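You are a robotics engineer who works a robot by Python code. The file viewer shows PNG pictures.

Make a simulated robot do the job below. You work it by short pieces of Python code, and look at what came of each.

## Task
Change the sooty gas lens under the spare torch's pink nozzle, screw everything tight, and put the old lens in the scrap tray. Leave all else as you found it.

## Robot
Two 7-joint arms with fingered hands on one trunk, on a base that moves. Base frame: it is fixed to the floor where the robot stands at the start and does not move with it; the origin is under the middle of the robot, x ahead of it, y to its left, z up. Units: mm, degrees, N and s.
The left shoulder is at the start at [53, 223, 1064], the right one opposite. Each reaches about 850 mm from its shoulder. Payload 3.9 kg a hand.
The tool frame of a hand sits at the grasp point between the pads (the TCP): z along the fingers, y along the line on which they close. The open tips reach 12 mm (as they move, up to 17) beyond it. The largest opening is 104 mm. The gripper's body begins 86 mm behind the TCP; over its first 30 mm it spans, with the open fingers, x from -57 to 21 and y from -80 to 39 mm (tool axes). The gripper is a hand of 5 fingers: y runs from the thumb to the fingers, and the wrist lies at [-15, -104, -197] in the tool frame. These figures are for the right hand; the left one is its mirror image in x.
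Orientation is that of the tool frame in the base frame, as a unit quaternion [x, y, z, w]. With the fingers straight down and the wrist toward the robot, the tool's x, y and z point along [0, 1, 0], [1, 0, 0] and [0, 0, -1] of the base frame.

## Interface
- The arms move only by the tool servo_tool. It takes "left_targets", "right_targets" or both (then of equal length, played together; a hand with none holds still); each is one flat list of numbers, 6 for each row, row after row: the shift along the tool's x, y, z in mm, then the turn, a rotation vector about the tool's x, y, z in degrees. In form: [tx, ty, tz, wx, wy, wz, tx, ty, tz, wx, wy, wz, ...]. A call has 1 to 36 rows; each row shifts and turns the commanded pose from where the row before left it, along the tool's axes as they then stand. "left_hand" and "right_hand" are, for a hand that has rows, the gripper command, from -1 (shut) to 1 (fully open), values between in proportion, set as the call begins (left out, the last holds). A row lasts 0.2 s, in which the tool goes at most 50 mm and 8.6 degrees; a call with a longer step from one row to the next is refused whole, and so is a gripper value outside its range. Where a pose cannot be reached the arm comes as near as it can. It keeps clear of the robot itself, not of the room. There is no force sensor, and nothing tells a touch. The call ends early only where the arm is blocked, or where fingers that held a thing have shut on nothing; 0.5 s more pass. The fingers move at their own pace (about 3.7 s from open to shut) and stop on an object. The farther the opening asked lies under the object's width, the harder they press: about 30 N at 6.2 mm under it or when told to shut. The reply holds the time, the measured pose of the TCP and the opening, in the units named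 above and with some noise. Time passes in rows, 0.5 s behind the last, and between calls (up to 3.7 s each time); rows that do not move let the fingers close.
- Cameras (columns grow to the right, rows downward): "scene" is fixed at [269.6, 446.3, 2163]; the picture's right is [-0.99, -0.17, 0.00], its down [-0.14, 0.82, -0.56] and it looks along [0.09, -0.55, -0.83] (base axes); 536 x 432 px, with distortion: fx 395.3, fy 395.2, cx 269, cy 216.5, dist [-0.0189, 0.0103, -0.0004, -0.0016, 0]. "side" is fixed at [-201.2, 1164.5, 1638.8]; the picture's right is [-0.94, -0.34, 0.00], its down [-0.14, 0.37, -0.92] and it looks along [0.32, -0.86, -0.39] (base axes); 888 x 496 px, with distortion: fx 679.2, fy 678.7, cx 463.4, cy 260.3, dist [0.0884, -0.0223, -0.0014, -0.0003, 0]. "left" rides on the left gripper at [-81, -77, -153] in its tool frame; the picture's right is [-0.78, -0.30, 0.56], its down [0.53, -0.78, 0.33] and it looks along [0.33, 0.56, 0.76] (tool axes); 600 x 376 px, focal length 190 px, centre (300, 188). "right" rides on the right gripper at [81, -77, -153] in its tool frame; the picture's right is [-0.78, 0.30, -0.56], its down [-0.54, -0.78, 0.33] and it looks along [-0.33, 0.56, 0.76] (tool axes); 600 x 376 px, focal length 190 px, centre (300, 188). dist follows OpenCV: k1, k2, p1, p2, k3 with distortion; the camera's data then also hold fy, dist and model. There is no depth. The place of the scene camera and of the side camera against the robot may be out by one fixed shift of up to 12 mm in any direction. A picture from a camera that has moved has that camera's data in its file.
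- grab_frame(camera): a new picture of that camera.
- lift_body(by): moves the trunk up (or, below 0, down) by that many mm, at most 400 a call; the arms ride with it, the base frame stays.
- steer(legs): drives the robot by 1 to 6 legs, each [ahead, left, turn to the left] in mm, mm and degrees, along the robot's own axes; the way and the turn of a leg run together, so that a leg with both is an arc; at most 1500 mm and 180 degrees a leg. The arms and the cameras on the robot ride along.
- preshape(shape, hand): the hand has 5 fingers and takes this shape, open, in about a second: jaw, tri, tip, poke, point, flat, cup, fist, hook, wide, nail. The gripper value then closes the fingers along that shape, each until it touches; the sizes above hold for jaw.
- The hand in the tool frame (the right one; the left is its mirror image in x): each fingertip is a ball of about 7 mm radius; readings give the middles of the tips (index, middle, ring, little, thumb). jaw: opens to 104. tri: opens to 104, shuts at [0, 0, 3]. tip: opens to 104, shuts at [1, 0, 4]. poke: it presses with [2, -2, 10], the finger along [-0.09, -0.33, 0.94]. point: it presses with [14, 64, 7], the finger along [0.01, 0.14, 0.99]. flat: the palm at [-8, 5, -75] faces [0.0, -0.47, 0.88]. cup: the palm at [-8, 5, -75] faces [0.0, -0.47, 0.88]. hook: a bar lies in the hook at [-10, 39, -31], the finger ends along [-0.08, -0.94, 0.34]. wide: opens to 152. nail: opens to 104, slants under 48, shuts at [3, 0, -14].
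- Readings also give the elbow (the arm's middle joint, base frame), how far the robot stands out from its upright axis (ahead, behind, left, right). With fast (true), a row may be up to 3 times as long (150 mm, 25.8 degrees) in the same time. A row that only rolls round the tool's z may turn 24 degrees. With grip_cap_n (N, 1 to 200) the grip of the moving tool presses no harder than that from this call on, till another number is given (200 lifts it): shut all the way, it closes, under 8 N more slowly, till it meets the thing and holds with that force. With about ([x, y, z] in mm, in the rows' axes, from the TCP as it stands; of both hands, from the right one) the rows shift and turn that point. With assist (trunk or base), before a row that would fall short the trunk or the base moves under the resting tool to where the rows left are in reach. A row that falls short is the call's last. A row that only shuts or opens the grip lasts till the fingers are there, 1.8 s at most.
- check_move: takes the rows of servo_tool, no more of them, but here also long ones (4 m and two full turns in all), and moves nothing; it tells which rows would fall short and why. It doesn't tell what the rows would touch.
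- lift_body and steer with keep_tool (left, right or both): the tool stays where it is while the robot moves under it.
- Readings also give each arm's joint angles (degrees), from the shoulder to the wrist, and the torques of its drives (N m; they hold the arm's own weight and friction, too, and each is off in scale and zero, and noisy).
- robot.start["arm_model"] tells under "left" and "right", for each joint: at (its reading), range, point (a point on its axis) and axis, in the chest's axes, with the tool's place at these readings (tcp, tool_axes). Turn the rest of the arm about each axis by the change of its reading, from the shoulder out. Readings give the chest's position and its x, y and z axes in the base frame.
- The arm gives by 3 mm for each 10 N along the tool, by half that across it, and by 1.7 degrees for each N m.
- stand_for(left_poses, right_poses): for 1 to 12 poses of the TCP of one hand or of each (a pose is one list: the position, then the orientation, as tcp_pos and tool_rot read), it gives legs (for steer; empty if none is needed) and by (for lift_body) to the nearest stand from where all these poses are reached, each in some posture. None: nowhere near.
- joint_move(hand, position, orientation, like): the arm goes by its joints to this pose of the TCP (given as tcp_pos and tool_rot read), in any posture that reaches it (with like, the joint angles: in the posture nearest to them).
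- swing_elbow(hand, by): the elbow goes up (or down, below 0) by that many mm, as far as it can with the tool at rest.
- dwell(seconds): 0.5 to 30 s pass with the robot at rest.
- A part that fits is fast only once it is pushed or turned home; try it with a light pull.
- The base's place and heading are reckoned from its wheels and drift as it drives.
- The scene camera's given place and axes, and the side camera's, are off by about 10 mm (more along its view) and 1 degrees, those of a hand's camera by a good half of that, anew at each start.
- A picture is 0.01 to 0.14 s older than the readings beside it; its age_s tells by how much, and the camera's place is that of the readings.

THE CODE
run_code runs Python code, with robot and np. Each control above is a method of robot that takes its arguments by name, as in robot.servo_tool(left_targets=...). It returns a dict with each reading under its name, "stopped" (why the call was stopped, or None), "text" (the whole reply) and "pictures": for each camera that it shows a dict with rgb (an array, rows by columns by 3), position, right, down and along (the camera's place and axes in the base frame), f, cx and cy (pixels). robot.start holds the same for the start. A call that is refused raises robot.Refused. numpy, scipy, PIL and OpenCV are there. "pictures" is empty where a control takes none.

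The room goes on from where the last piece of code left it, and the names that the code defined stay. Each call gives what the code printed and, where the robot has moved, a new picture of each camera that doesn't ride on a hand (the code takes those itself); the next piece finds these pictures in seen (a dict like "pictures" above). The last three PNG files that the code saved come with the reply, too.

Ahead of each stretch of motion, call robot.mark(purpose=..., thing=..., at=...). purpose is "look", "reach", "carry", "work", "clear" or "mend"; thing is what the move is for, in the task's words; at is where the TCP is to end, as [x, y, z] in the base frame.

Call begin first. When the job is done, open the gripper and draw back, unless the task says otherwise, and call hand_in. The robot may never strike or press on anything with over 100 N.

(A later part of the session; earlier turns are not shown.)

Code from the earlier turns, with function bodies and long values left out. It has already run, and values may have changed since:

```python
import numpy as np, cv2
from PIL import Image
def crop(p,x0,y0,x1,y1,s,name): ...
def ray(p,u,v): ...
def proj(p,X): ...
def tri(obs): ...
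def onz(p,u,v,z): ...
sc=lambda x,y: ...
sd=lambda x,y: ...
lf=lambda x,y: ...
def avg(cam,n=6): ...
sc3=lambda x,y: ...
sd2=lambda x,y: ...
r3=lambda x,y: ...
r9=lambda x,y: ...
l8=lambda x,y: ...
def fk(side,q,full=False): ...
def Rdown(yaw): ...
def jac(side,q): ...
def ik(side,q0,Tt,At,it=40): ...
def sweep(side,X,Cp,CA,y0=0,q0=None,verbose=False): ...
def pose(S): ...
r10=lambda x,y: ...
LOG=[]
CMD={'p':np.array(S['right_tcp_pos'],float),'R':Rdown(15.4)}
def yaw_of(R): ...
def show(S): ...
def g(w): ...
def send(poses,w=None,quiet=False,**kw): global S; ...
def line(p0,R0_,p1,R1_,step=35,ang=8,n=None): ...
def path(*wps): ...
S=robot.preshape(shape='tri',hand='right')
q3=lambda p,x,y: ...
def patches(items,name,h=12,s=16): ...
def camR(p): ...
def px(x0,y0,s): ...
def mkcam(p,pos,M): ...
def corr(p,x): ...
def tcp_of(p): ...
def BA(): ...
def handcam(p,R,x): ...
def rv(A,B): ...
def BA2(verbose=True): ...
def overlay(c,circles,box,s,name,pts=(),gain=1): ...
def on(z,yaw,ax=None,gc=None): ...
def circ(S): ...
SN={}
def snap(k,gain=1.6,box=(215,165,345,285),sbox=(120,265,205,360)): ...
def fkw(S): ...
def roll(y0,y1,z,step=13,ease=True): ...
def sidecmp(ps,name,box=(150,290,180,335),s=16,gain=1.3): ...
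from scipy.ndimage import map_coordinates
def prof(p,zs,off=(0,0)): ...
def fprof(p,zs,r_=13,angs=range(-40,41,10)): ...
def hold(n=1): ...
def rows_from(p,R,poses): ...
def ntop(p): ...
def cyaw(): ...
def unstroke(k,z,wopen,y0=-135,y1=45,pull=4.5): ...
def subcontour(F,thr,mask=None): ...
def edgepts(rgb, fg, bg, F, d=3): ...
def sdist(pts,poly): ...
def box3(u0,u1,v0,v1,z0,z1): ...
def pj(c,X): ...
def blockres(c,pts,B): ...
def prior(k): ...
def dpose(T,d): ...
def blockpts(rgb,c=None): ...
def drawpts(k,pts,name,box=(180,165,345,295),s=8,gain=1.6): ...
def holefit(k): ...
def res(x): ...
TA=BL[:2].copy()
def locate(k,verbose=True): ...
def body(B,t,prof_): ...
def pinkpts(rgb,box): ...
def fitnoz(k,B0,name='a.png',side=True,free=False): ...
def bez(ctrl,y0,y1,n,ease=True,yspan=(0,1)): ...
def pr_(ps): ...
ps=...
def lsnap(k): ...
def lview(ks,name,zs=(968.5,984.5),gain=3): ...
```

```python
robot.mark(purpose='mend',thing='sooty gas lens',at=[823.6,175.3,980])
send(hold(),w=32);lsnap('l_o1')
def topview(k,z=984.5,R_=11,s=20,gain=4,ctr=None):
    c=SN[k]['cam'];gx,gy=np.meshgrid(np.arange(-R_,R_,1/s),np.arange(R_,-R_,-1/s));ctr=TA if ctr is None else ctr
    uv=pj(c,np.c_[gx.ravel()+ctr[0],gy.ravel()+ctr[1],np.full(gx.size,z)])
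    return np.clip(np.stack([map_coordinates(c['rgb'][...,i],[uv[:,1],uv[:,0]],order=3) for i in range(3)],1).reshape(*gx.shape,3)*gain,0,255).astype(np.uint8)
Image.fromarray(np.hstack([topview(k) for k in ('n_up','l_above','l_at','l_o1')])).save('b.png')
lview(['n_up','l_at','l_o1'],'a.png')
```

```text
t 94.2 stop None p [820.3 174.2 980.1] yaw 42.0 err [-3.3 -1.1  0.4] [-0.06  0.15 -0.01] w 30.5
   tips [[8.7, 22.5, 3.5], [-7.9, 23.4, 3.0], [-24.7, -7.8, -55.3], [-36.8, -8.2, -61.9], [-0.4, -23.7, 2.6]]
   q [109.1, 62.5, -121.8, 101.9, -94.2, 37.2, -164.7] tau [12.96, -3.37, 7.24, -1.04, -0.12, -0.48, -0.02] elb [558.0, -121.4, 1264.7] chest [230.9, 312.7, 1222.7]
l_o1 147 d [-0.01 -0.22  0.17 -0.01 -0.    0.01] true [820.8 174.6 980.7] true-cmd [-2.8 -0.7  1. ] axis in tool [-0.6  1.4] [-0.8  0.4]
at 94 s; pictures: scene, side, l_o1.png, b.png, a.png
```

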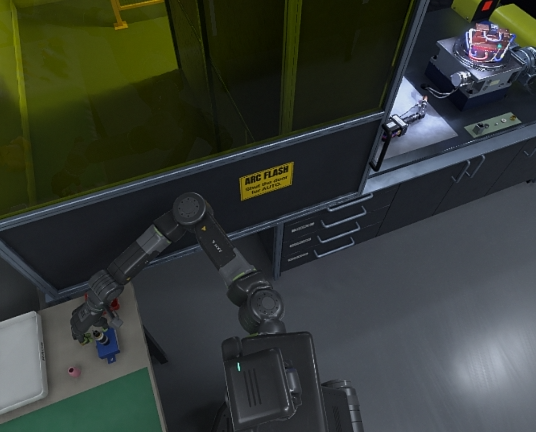

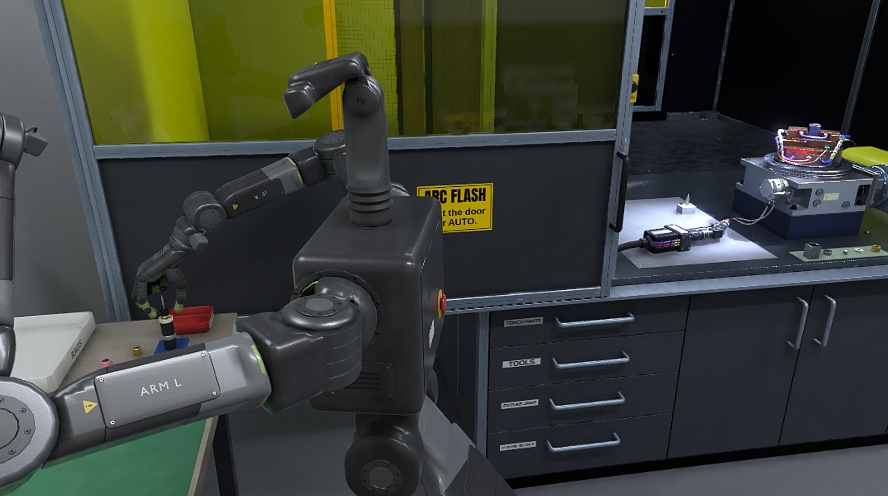

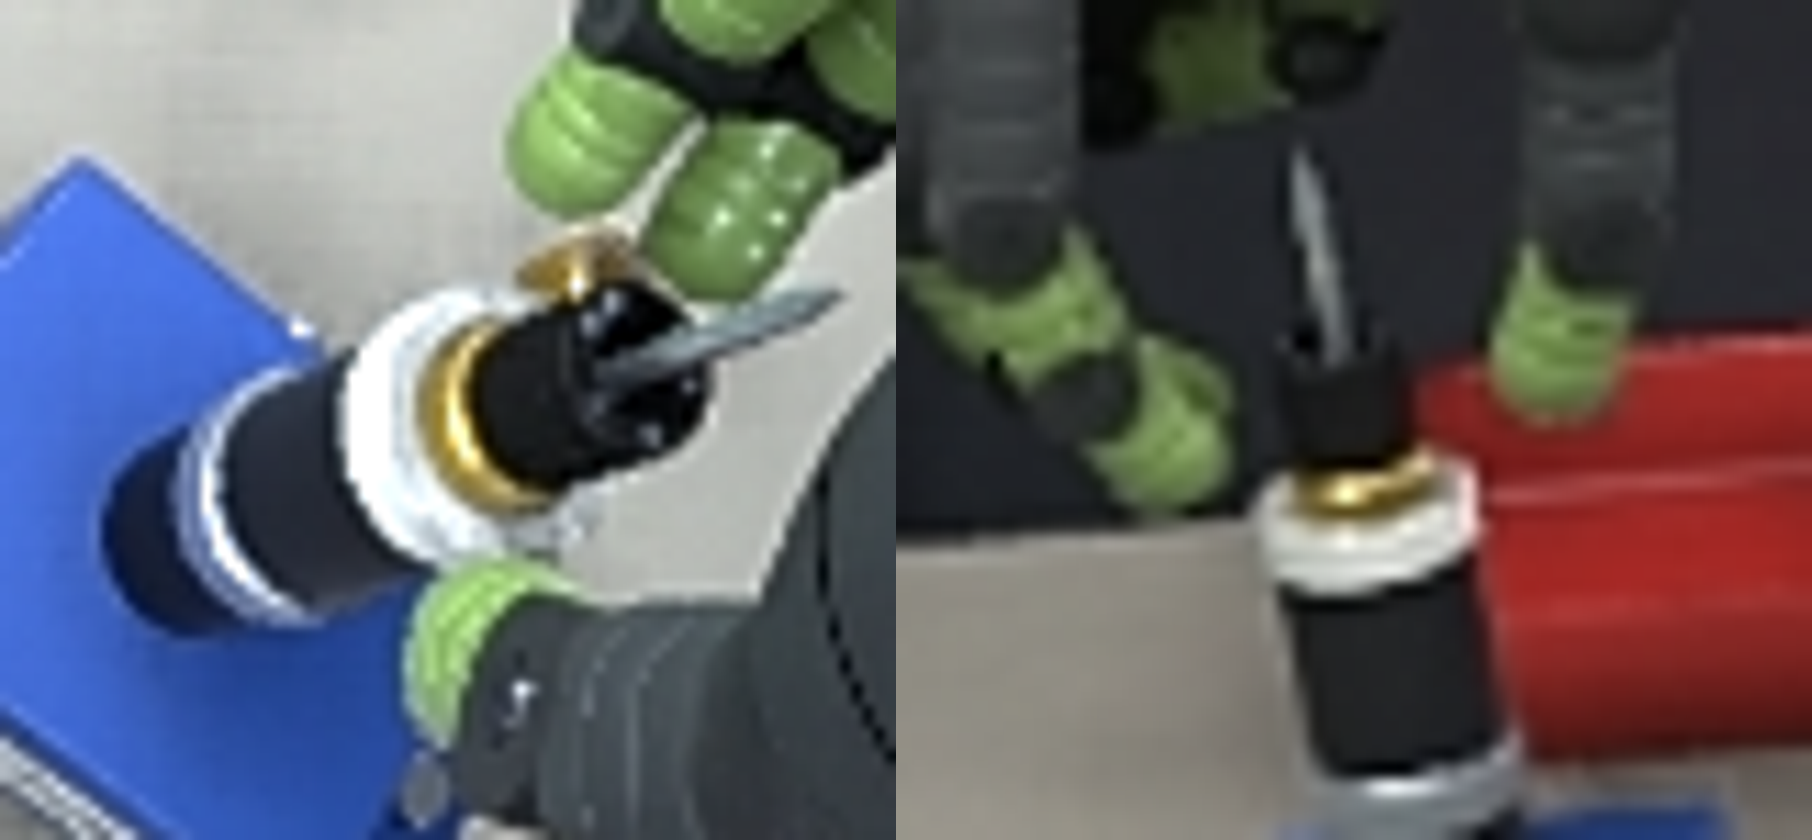

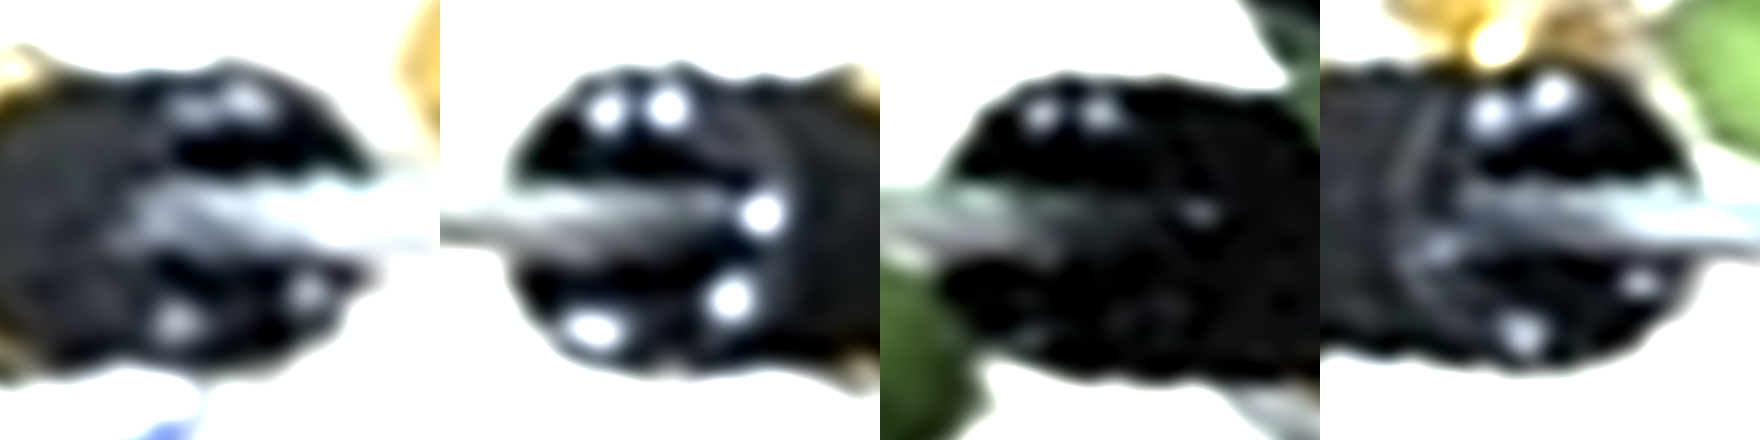

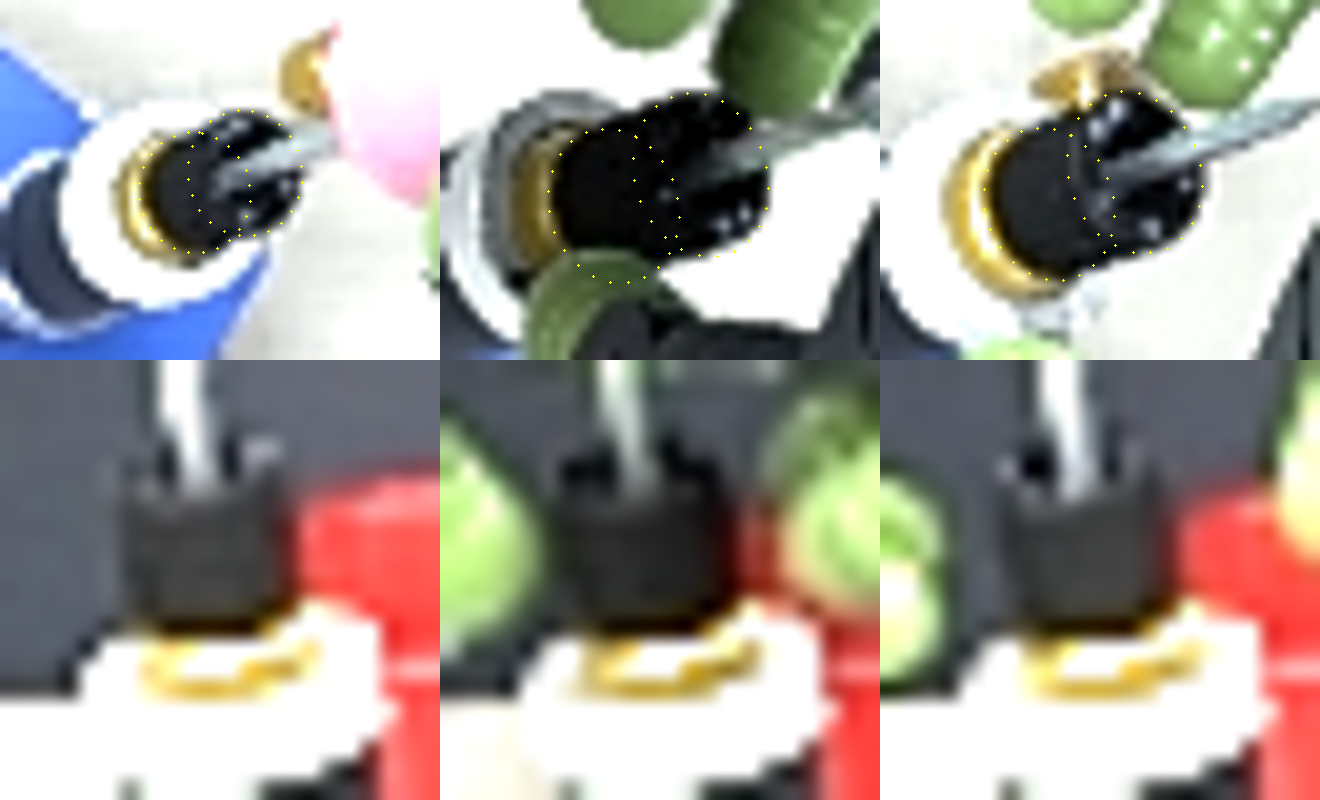

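```python
def centre_close(k,want,z,cap,tol=.7):
    T=lsnap(k);off=np.r_[TA,0]-np.r_[T[0][:2],0]-T[1]@np.r_[want,0];off[2]=z-T[0][2]
    print('  correction',off.round(1))
    ps=[(CMD['p']+off,CMD['R'])] if np.abs(off).max()>tol else []
    if ps: send(ps+[ps[0]]*5,w=0,grip_cap_n=cap,quiet=True)
    else: send(hold(),w=0,grip_cap_n=cap,quiet=True)
    print('  grip',S['time_s'],S['right_gripper_width'],[S['right_fingertips'][i] for i in (0,1,4,2)],circ(S))
def rollhere(y1,step=14,dz=0):
    y0=cyaw();p=CMD['p'].copy();sg=np.sign(y1-y0);ye=y1-sg*16 if dz else y1
    n=int(np.ceil(abs(ye-y0)/step));d=np.array([.5]+[1]*(n-1)+[.5])
    ps=[(p,Rdown(y)) for y in y0+(ye-y0)*np.cumsum(d)/d.sum()]
    if dz: ps+=[(p+[0,0,dz/2],Rdown(y1-sg*8)),(p+[0,0,dz],Rdown(y1))]
    return ps
robot.mark(purpose='work',thing='sooty gas lens',at=[823.6,175.3,980])
send(roll(42,-138,979.7,20),quiet=True)
centre_close('l_b2',[1.5,.5],980.3,14);lsnap('l_g2');
```

```text
l_b2 206 d [-0.15 -0.77  0.07  0.    0.01  0.04] true [822.5 174.6 979.7] true-cmd [-1.1 -0.7  0. ] axis in tool [-0.5 -0.2] [-0.8  0.4]
  correction [-0.8  1.9  0.6]
  grip 99.1 2.6 [[11.3, 10.3, 5.2], [-7.1, 7.7, 3.7], [-1.5, -12.1, 3.7], [-25.0, -7.2, -59.0]] (array([ 3.4, -0. ]), np.float64(13.0))
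l_g2 220 d [-0.26 -0.51 -0.38 -0.01  0.01  0.01] true [821.6 176.  981.3] true-cmd [-1.2 -1.2  1. ] axis in tool [1.2 0.1] [ 3.4 -0. ]
at 99 s; pictures: scene, side, l_b2.png, l_g2.png
```

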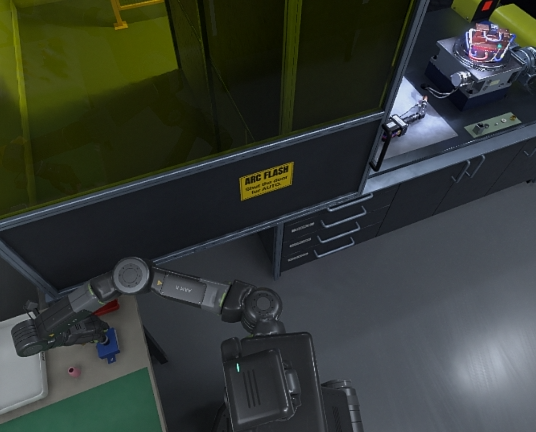

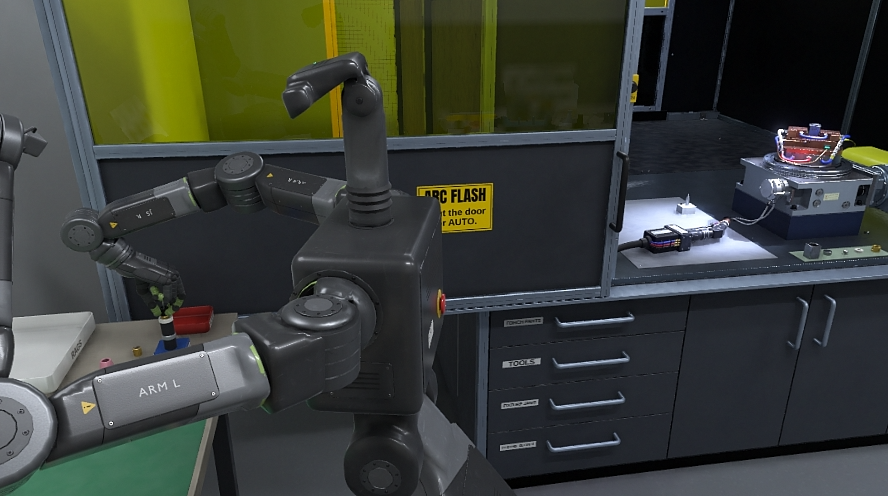

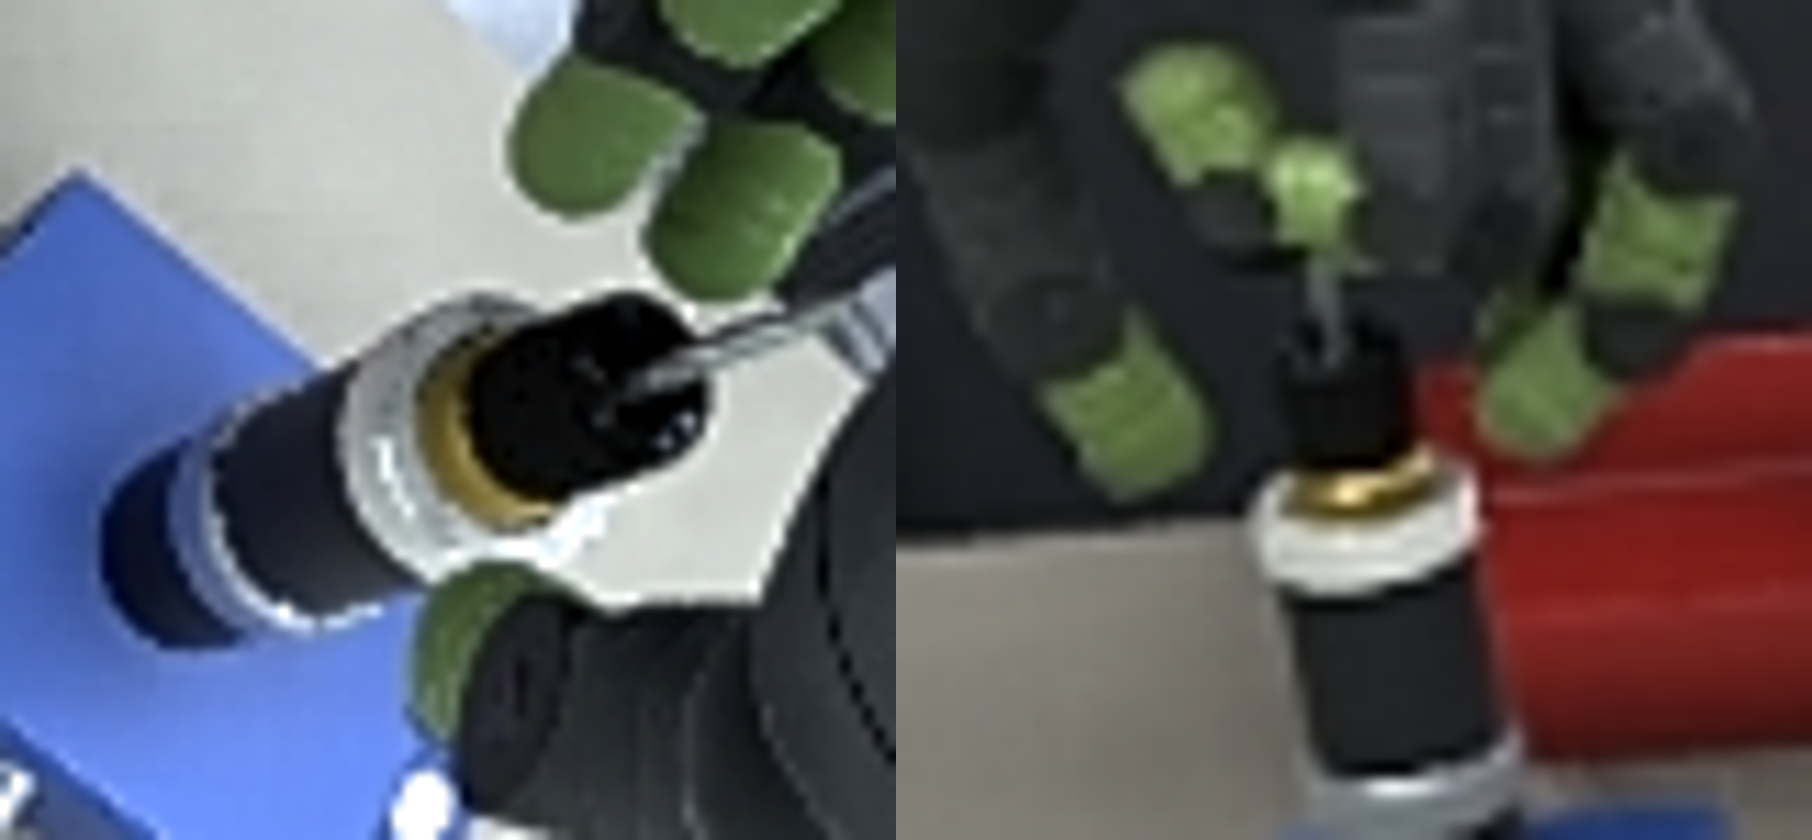

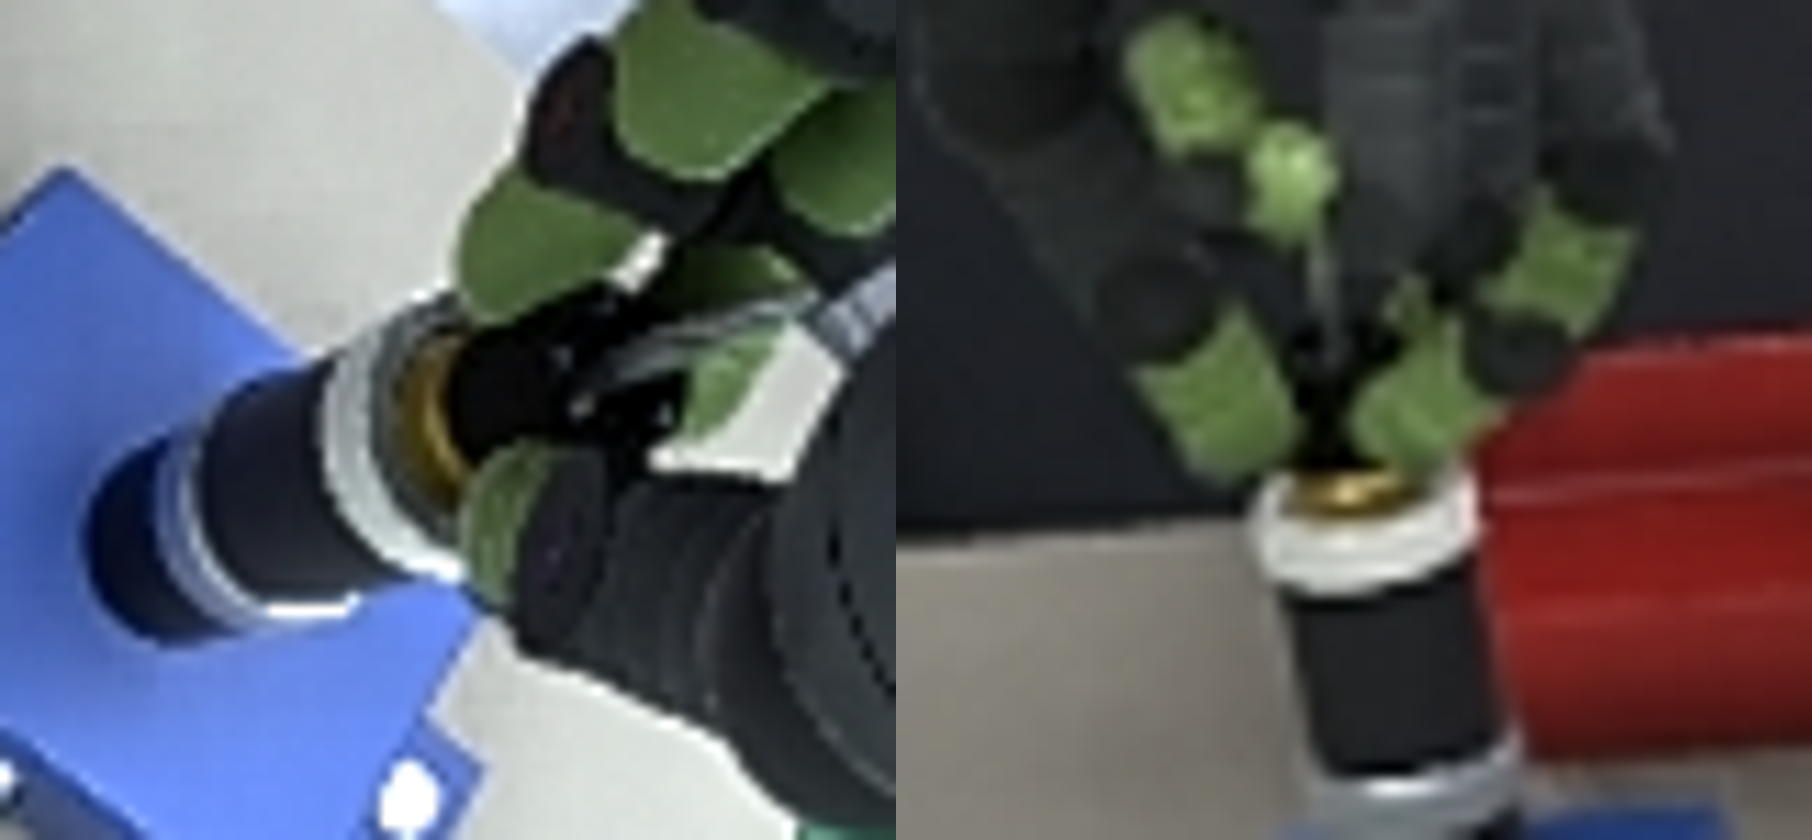

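```python
def send(poses,w=None,quiet=False,about=None,**kw):
    global S
    if w is not None: kw['right_hand']=g(w)
    a=np.zeros(3)
    if about is not None: a=np.array(about,float);kw['about']=[float(v) for v in a]
    S=robot.servo_tool(right_targets=rows_from(CMD['p']+CMD['R']@a,CMD['R'],[(np.array(p)+R@a,R) for p,R in poses]),**kw)
    CMD['p'],CMD['R']=np.array(poses[-1][0],float),poses[-1][1]
    LOG.append((dict(CMD),{k:v for k,v in S.items() if k!='pictures'}))
    if not quiet: show(S)
    if S['stopped']: print(S['text'])
    return S
def turn(y1,a,step=14,dz=0,dz0=0,**kw):
    a=np.r_[a,0.][:3];y0=cyaw();A=CMD['p']+CMD['R']@a;sg=np.sign(y1-y0);ps=[]
    if np.any(dz0): y0+=sg*8;A=A+(np.array([0,0,dz0]) if np.isscalar(dz0) else dz0);ps.append((A,y0))
    ye=y1-sg*16 if dz else y1
    n=int(np.ceil(abs(ye-y0)/step));d=np.array([.5]+[1]*(n-1)+[.5])
    ps+=[(A,y) for y in y0+(ye-y0)*np.cumsum(d)/d.sum()]
    if dz: ps+=[(A+[0,0,dz/2],y1-sg*8),(A+[0,0,dz],y1)]
    return send([(A_-Rdown(y)@a,Rdown(y)) for A_,y in ps],about=a,**kw)
GA=[1.5,.3]
turn(42,GA);lsnap('l_s2')
Image.fromarray(np.hstack([topview(k) for k in ('l_o1','l_g2','l_s2')])).save('b.png')
```

```text
t 102.5 stop None p [822.6 172.1 981.2] yaw 42.0 err [-1.8 -2.5  0.9] [ 0.    0.   -0.01] w 3.4
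   tips [[9.1, 11.0, 5.4], [-8.8, 6.4, 3.0], [-25.2, -3.6, -65.9], [-36.8, -6.2, -70.7], [-0.4, -10.7, 2.6]]
   q [108.9, 62.6, -122.0, 101.5, -93.9, 36.7, -165.3] tau [12.2, -2.85, 7.39, -0.85, -0.22, -0.71, -0.07] elb [558.2, -122.6, 1266.1] chest [230.7, 312.2, 1224.2]
l_s2 177 d [-0.1   0.26 -0.07 -0.   -0.    0.02] true [822.5 172.9 980.8] true-cmd [-1.9 -1.7  0.5] axis in tool [1.7 1.3] [2.1 1.1]
at 102 s; pictures: scene, side, l_s2.png, b.png
```

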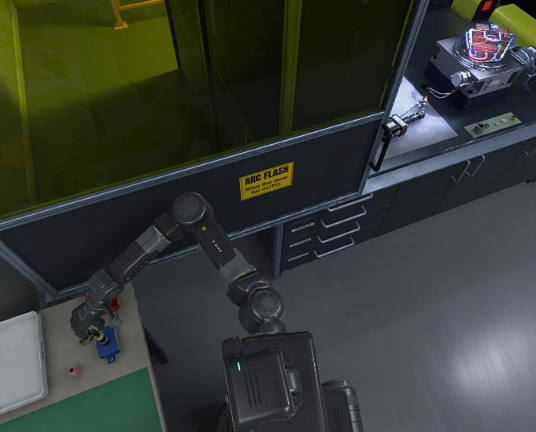

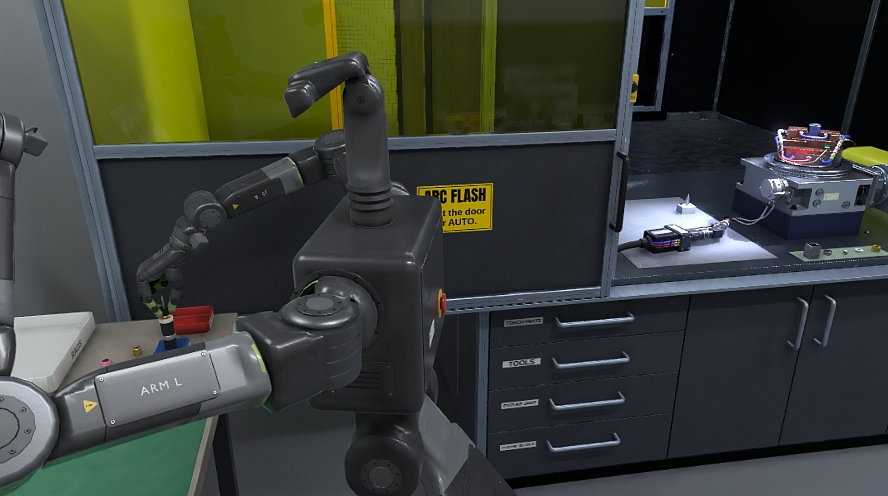

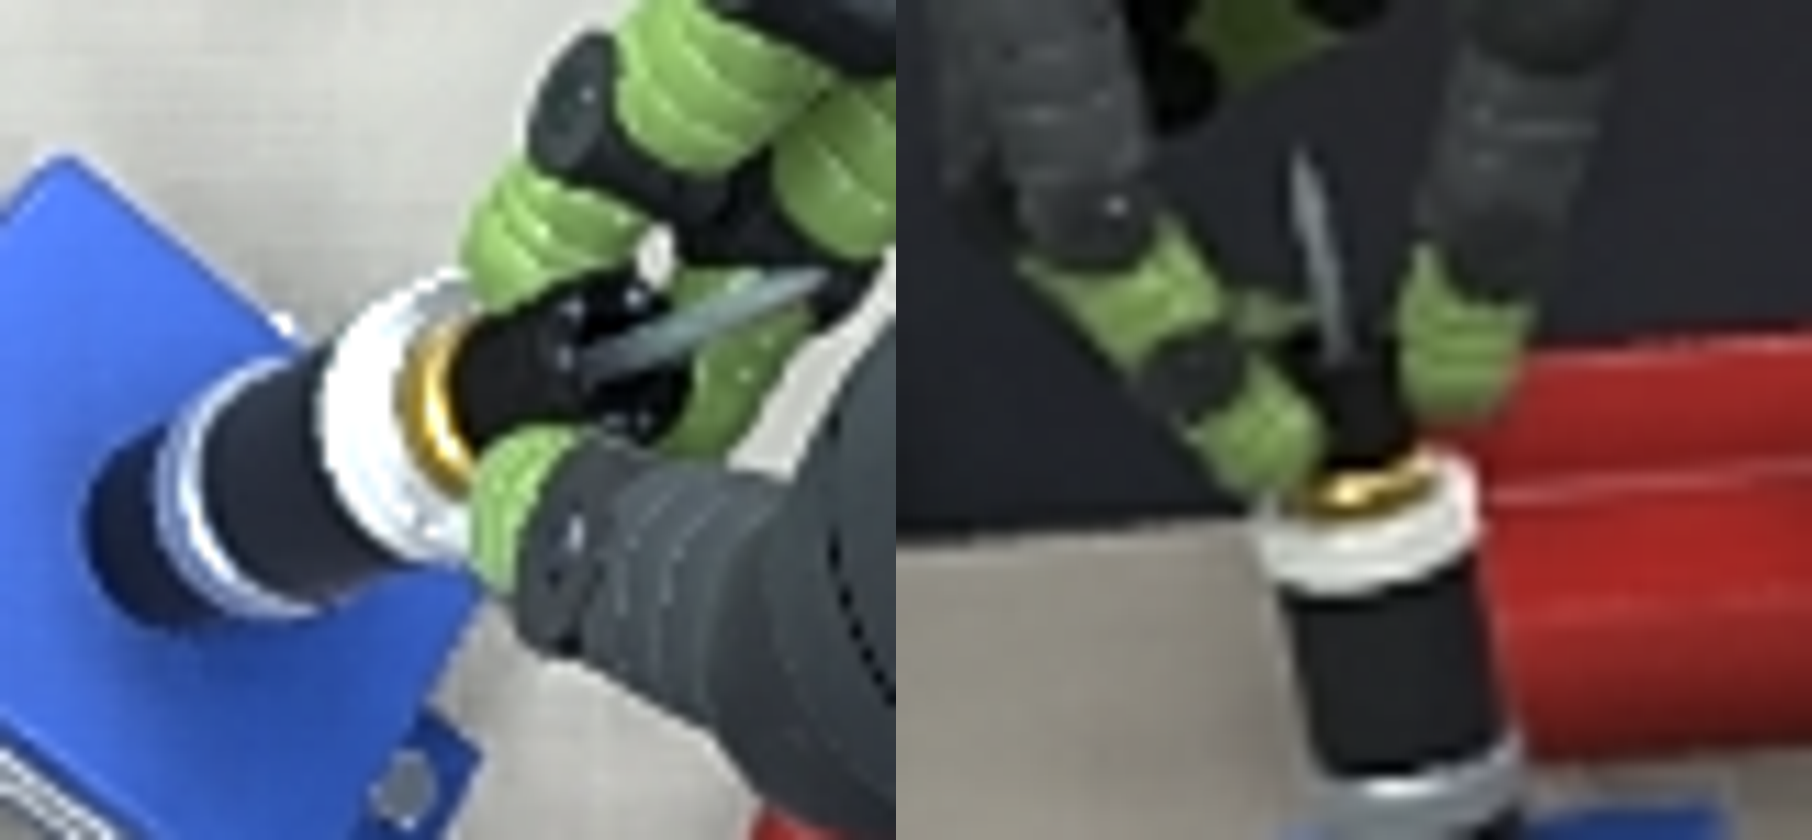

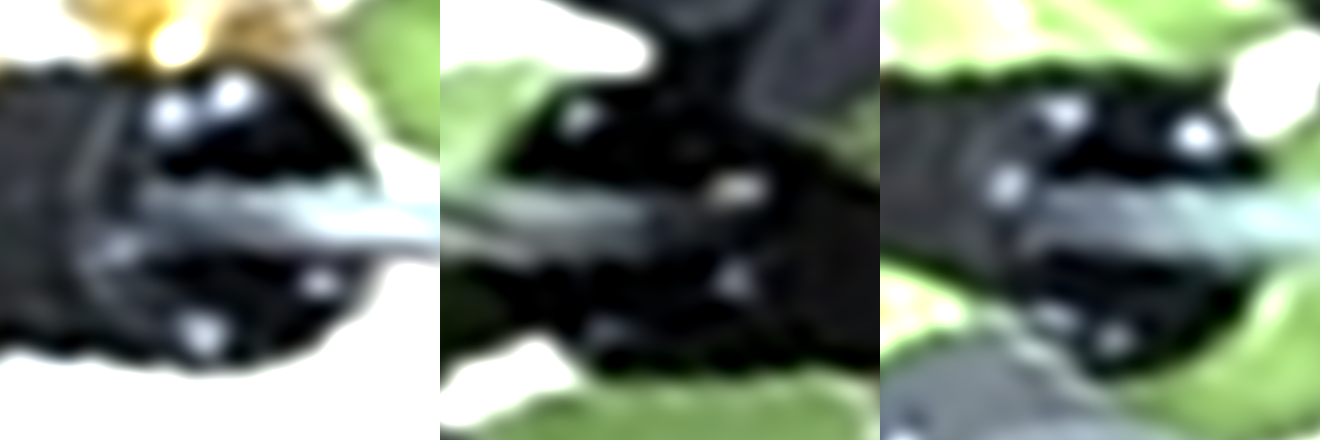

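```python
def lstroke(i,z,pull=3,cap=14):
    send(hold(),w=27,quiet=True);assert S['right_gripper_width']>21 and not S['stopped']
    turn(-138,GA,20,dz0=z-.3-CMD['p'][2],quiet=True);assert not S['stopped']
    centre_close('l_b%d'%i,GA,z,cap,tol=1.3);assert not S['stopped']
    assert abs(S['right_fingertips'][4][0])<5
    turn(42,GA,15,dz=pull);lsnap('l_s%d'%i)
lstroke(3,981,pull=0)
assert abs(S['right_fingertips'][4][0])<5
lstroke(4,981.5)
Image.fromarray(np.hstack([topview(k,985.5) for k in ('l_s2','l_s3','l_s4')])).save('b.png');lview(['l_s2','l_s3','l_s4'],'a.png')
```

```text
l_b3 201 d [-0.59 -0.12 -0.03  0.    0.02  0.01] true [821.  176.5 980.8] true-cmd [-1.8 -0.8  0.1] axis in tool [ 2.  -0.1] [0.8 1. ]
  correction [ 0.6 -0.1  0.2]
  grip 109.6 5.6 [[9.8, 11.1, 4.0], [-8.8, 4.9, 3.0], [0.3, -12.7, 1.8], [-26.0, -6.5, -61.0]] (array([ 3.2, -0.1]), np.float64(13.0))
t 112.7 stop None p [824.4 172.  981.6] yaw 42.2 err [ 0.  -2.6  0.9] [-0.05 -0.1   0.2 ] w 4.3
   tips [[8.8, 10.2, 5.0], [-8.4, 3.6, 3.0], [-24.9, -4.3, -66.5], [-36.8, -4.9, -70.2], [0.4, -12.2, 2.4]]
   q [111.1, 62.0, -124.3, 101.6, -93.1, 36.1, -165.3] tau [10.97, -5.12, 7.2, 0.63, 0.73, -0.77, 0.02] elb [559.4, -118.5, 1271.8] chest [230.4, 312.3, 1221.1]
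l_s3 181 d [-0.14  0.42  0.21  0.01  0.    0.02] true [823.6 173.3 981.8] true-cmd [-0.8 -1.3  1.1] axis in tool [2.1 0.2] [ 3.  -0.4]
l_b4 204 d [-0.   -0.77 -0.1  -0.    0.01  0.03] true [821.4 178.2 982.5] true-cmd [-1.4  0.9  1.3] axis in tool [3.  1.4] [-0.8  0.7]
  correction [ 0.2 -1.8 -1. ]
  grip 119.3 6.5 [[9.2, 10.0, 4.1], [-9.0, 9.2, 3.3], [-1.0, -11.8, 2.4], [-25.2, -6.8, -61.1]] (array([0.5, 0.8]), np.float64(12.7))
t 122.7 stop None p [820.8 172.1 982.9] yaw 42.0 err [-3.8 -0.7 -0.3] [-0.21  0.09 -0.01] w 6.2
   tips [[10.3, 11.9, 3.7], [-9.4, 10.4, 3.8], [-24.8, -3.6, -66.3], [-37.5, -6.3, -70.8], [-1.0, -9.8, 2.9]]
   q [109.6, 62.8, -122.3, 102.0, -94.1, 37.2, -165.0] tau [14.19, -2.19, 7.34, -0.95, -0.03, -0.58, -0.09] elb [553.5, -122.9, 1264.8] chest [231.7, 313.1, 1222.4]
l_s4 179 d [-0.7   0.46 -0.27  0.    0.01  0.02] true [821.3 172.6 981.3] true-cmd [-3.3 -0.2 -1.9] axis in tool [1.1 2.4] [1.1 2.9]
at 123 s; pictures: scene, side, l_s4.png, b.png, a.png
```

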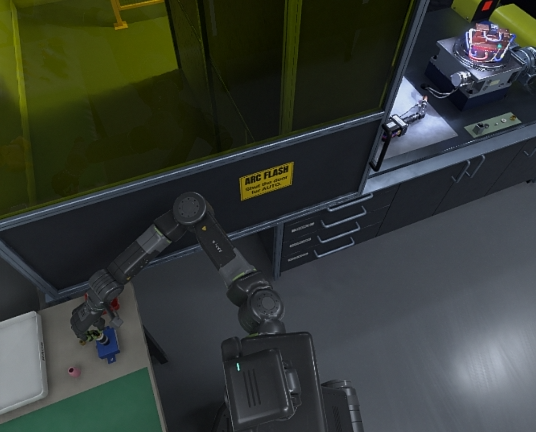

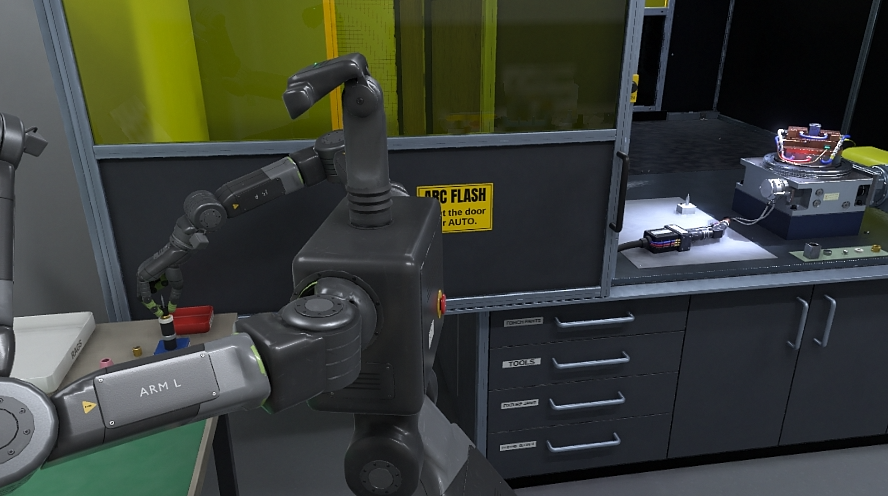

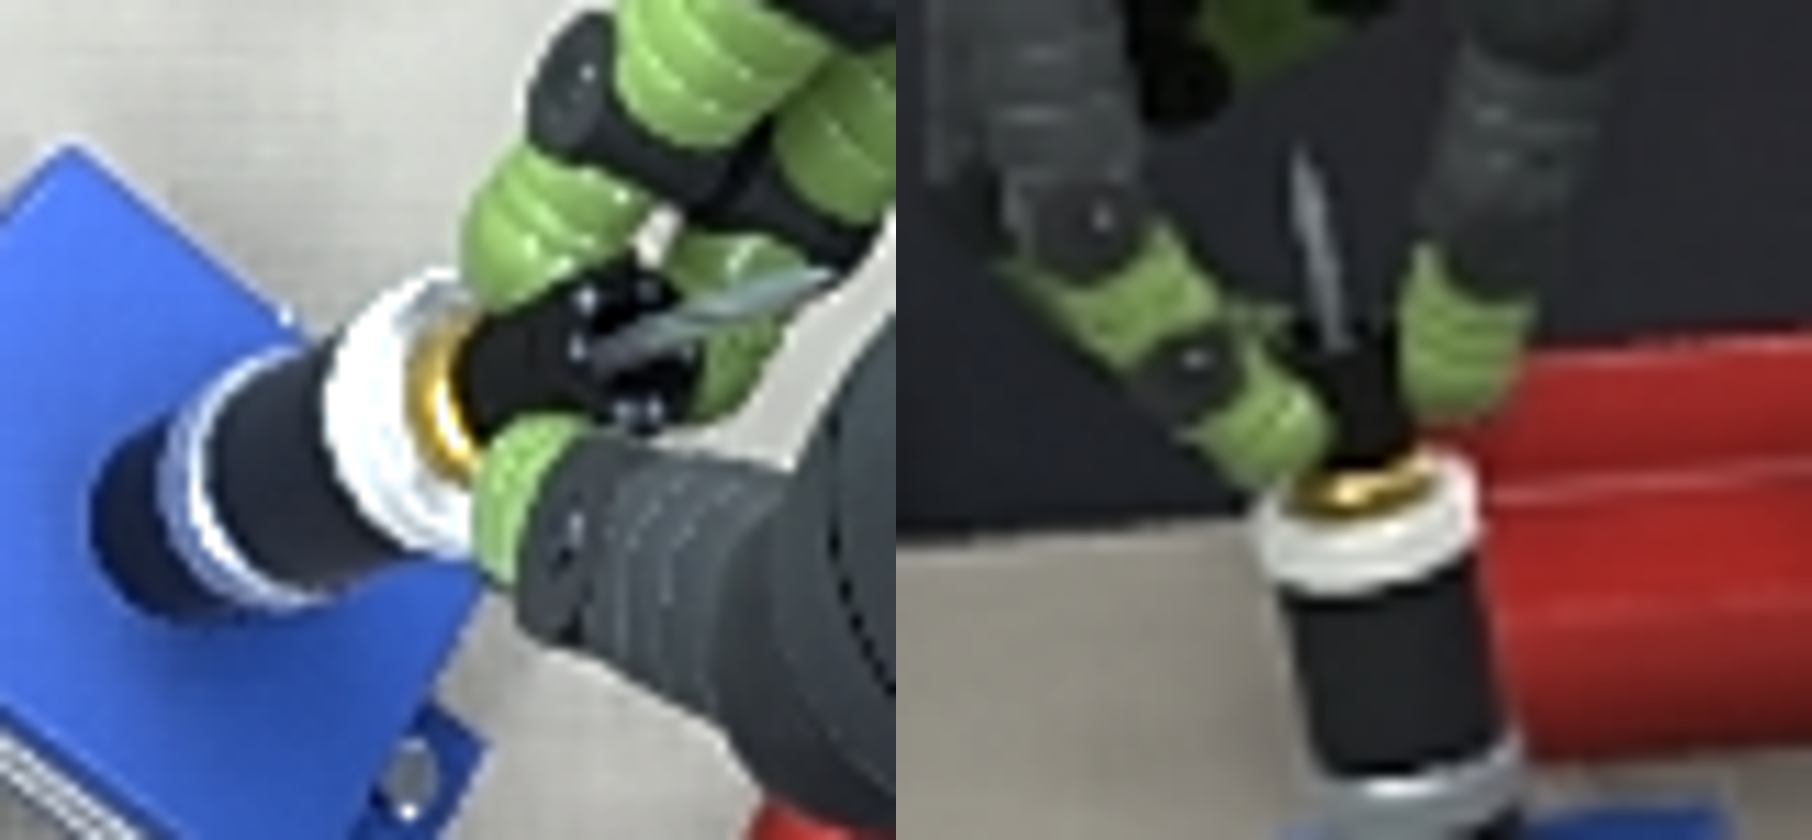

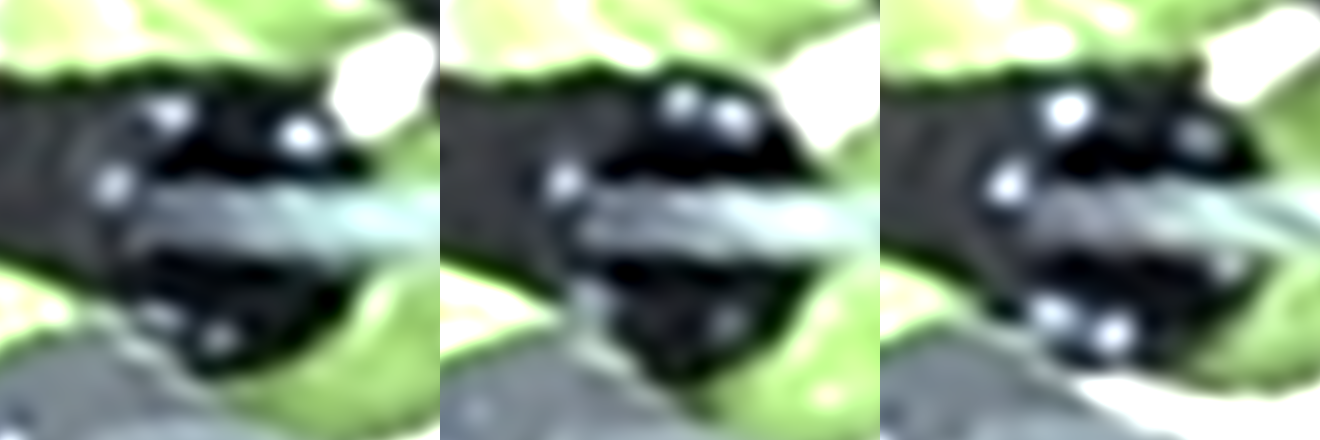

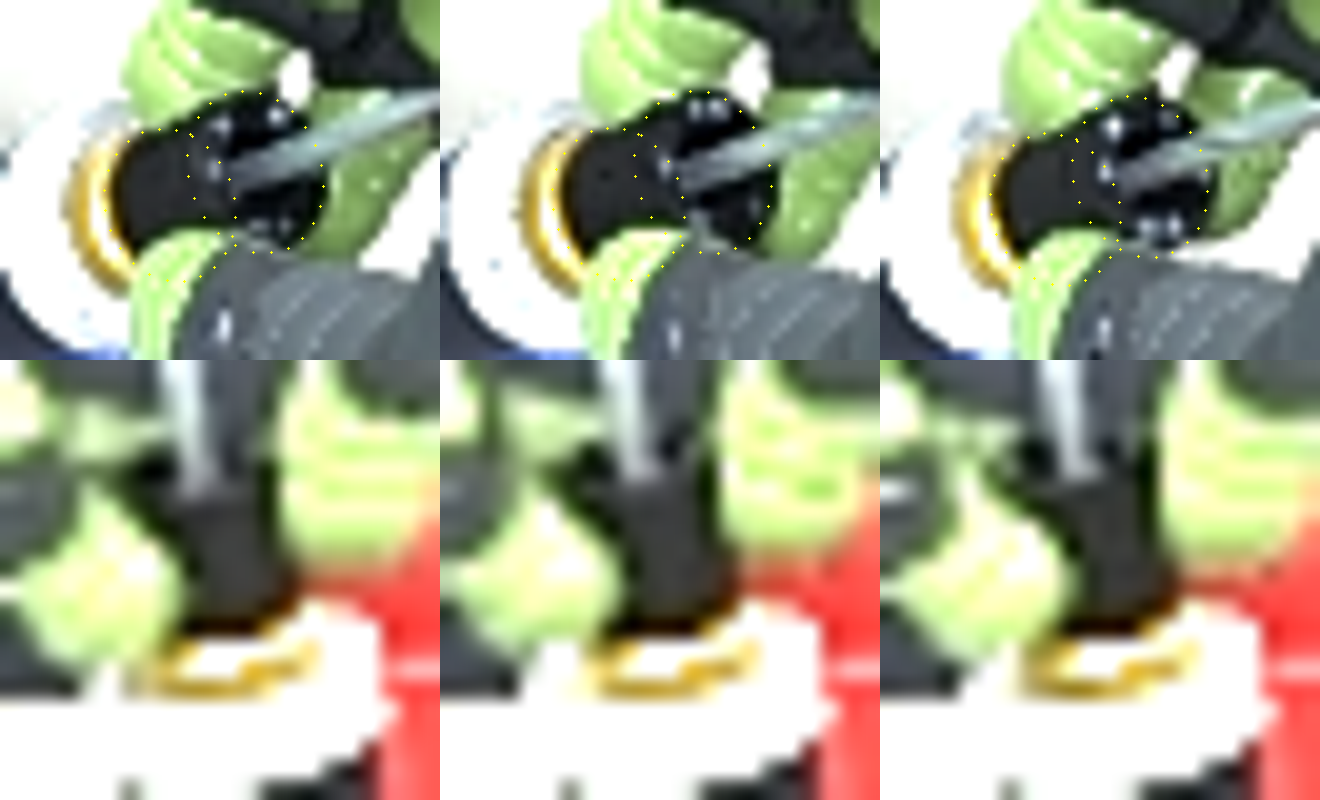

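```python
for i in (5,6):
    lstroke(i,981.5+.5*(i-4),pull=3.5)
    k='l_s%d'%i;e=SN[k]['T'][0][2]-CMD['p'][2]
    if e>-.7 or abs(S['right_fingertips'][4][0])>5: break
ks=['l_s%d'%j for j in range(i-2,i+1)]
Image.fromarray(np.hstack([topview(k,986) for k in ks])).save('b.png');lview(ks,'a.png')
```

```text
l_b5 215 d [-0.79 -0.24 -0.11  0.    0.02  0.  ] true [820.3 174.2 982. ] true-cmd [-2.7 -1.3  0.3] axis in tool [ 0.7 -2.1] [0.5 1.1]
  correction [ 1.3  2.2 -0. ]
  grip 130.0 3.8 [[9.5, 9.0, 5.3], [-9.8, 9.7, 4.2], [-1.2, -11.8, 2.6], [-24.8, -6.5, -61.2]] (array([-0.5,  1. ]), np.float64(12.8))
t 133.3 stop None p [823.  172.6 983.2] yaw 42.5 err [-2.8 -2.4 -2. ] [-0.05 -0.1   0.46] w 3.9
   tips [[9.5, 9.0, 5.3], [-10.0, 5.9, 3.6], [-25.2, -4.6, -65.8], [-36.4, -5.3, -71.1], [-0.7, -12.0, 3.5]]
   q [111.0, 62.2, -123.7, 101.6, -92.4, 36.6, -166.3] tau [13.76, -2.29, 8.08, -2.94, -0.42, -0.82, -0.2] elb [556.8, -119.8, 1269.7] chest [231.3, 313.2, 1220.8]
l_s5 184 d [ 0.   -0.44  0.33 -0.02 -0.    0.01] true [822.7 174.2 983.7] true-cmd [-3.1 -0.8 -1.5] axis in tool [0.9 0.3] [0.9 0.2]
l_b6 207 d [-0.01 -0.24 -0.57  0.01  0.01  0.09] true [821.6 177.1 983.5] true-cmd [-2.7 -0.5  1.3] axis in tool [2.  0.9] [1.1 0.3]
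  correction [-0.1 -0.8 -1. ]
  grip 140.5 5.6 [[8.5, 11.8, 5.5], [-9.2, 6.1, 2.7], [-0.5, -10.4, 3.3], [-25.0, -6.0, -65.0]] (array([2.1, 1.5]), np.float64(12.2))
t 143.7 stop None p [824.9 171.9 983.5] yaw 42.2 err [-0.9 -3.1 -2.2] [-0.16  0.2   0.2 ] w 6.3
   tips [[10.0, 11.0, 2.8], [-7.4, 5.5, 3.0], [-25.4, -3.6, -66.4], [-37.3, -4.5, -70.9], [0.9, -11.7, 2.6]]
   q [111.3, 61.9, -124.1, 101.2, -92.2, 36.7, -166.0] tau [14.9, -3.41, 9.47, -2.44, -0.15, -1.57, -0.07] elb [553.9, -119.0, 1271.3] chest [231.9, 313.1, 1221.9]
l_s6 172 d [-0.23  0.28  0.13  0.01  0.01 -0.01] true [824.6 172.6 983.5] true-cmd [-1.3 -2.5 -2.2] axis in tool [3.3 0. ] [3.8 0.3]
at 144 s; pictures: scene, side, l_s6.png, b.png, a.png
```

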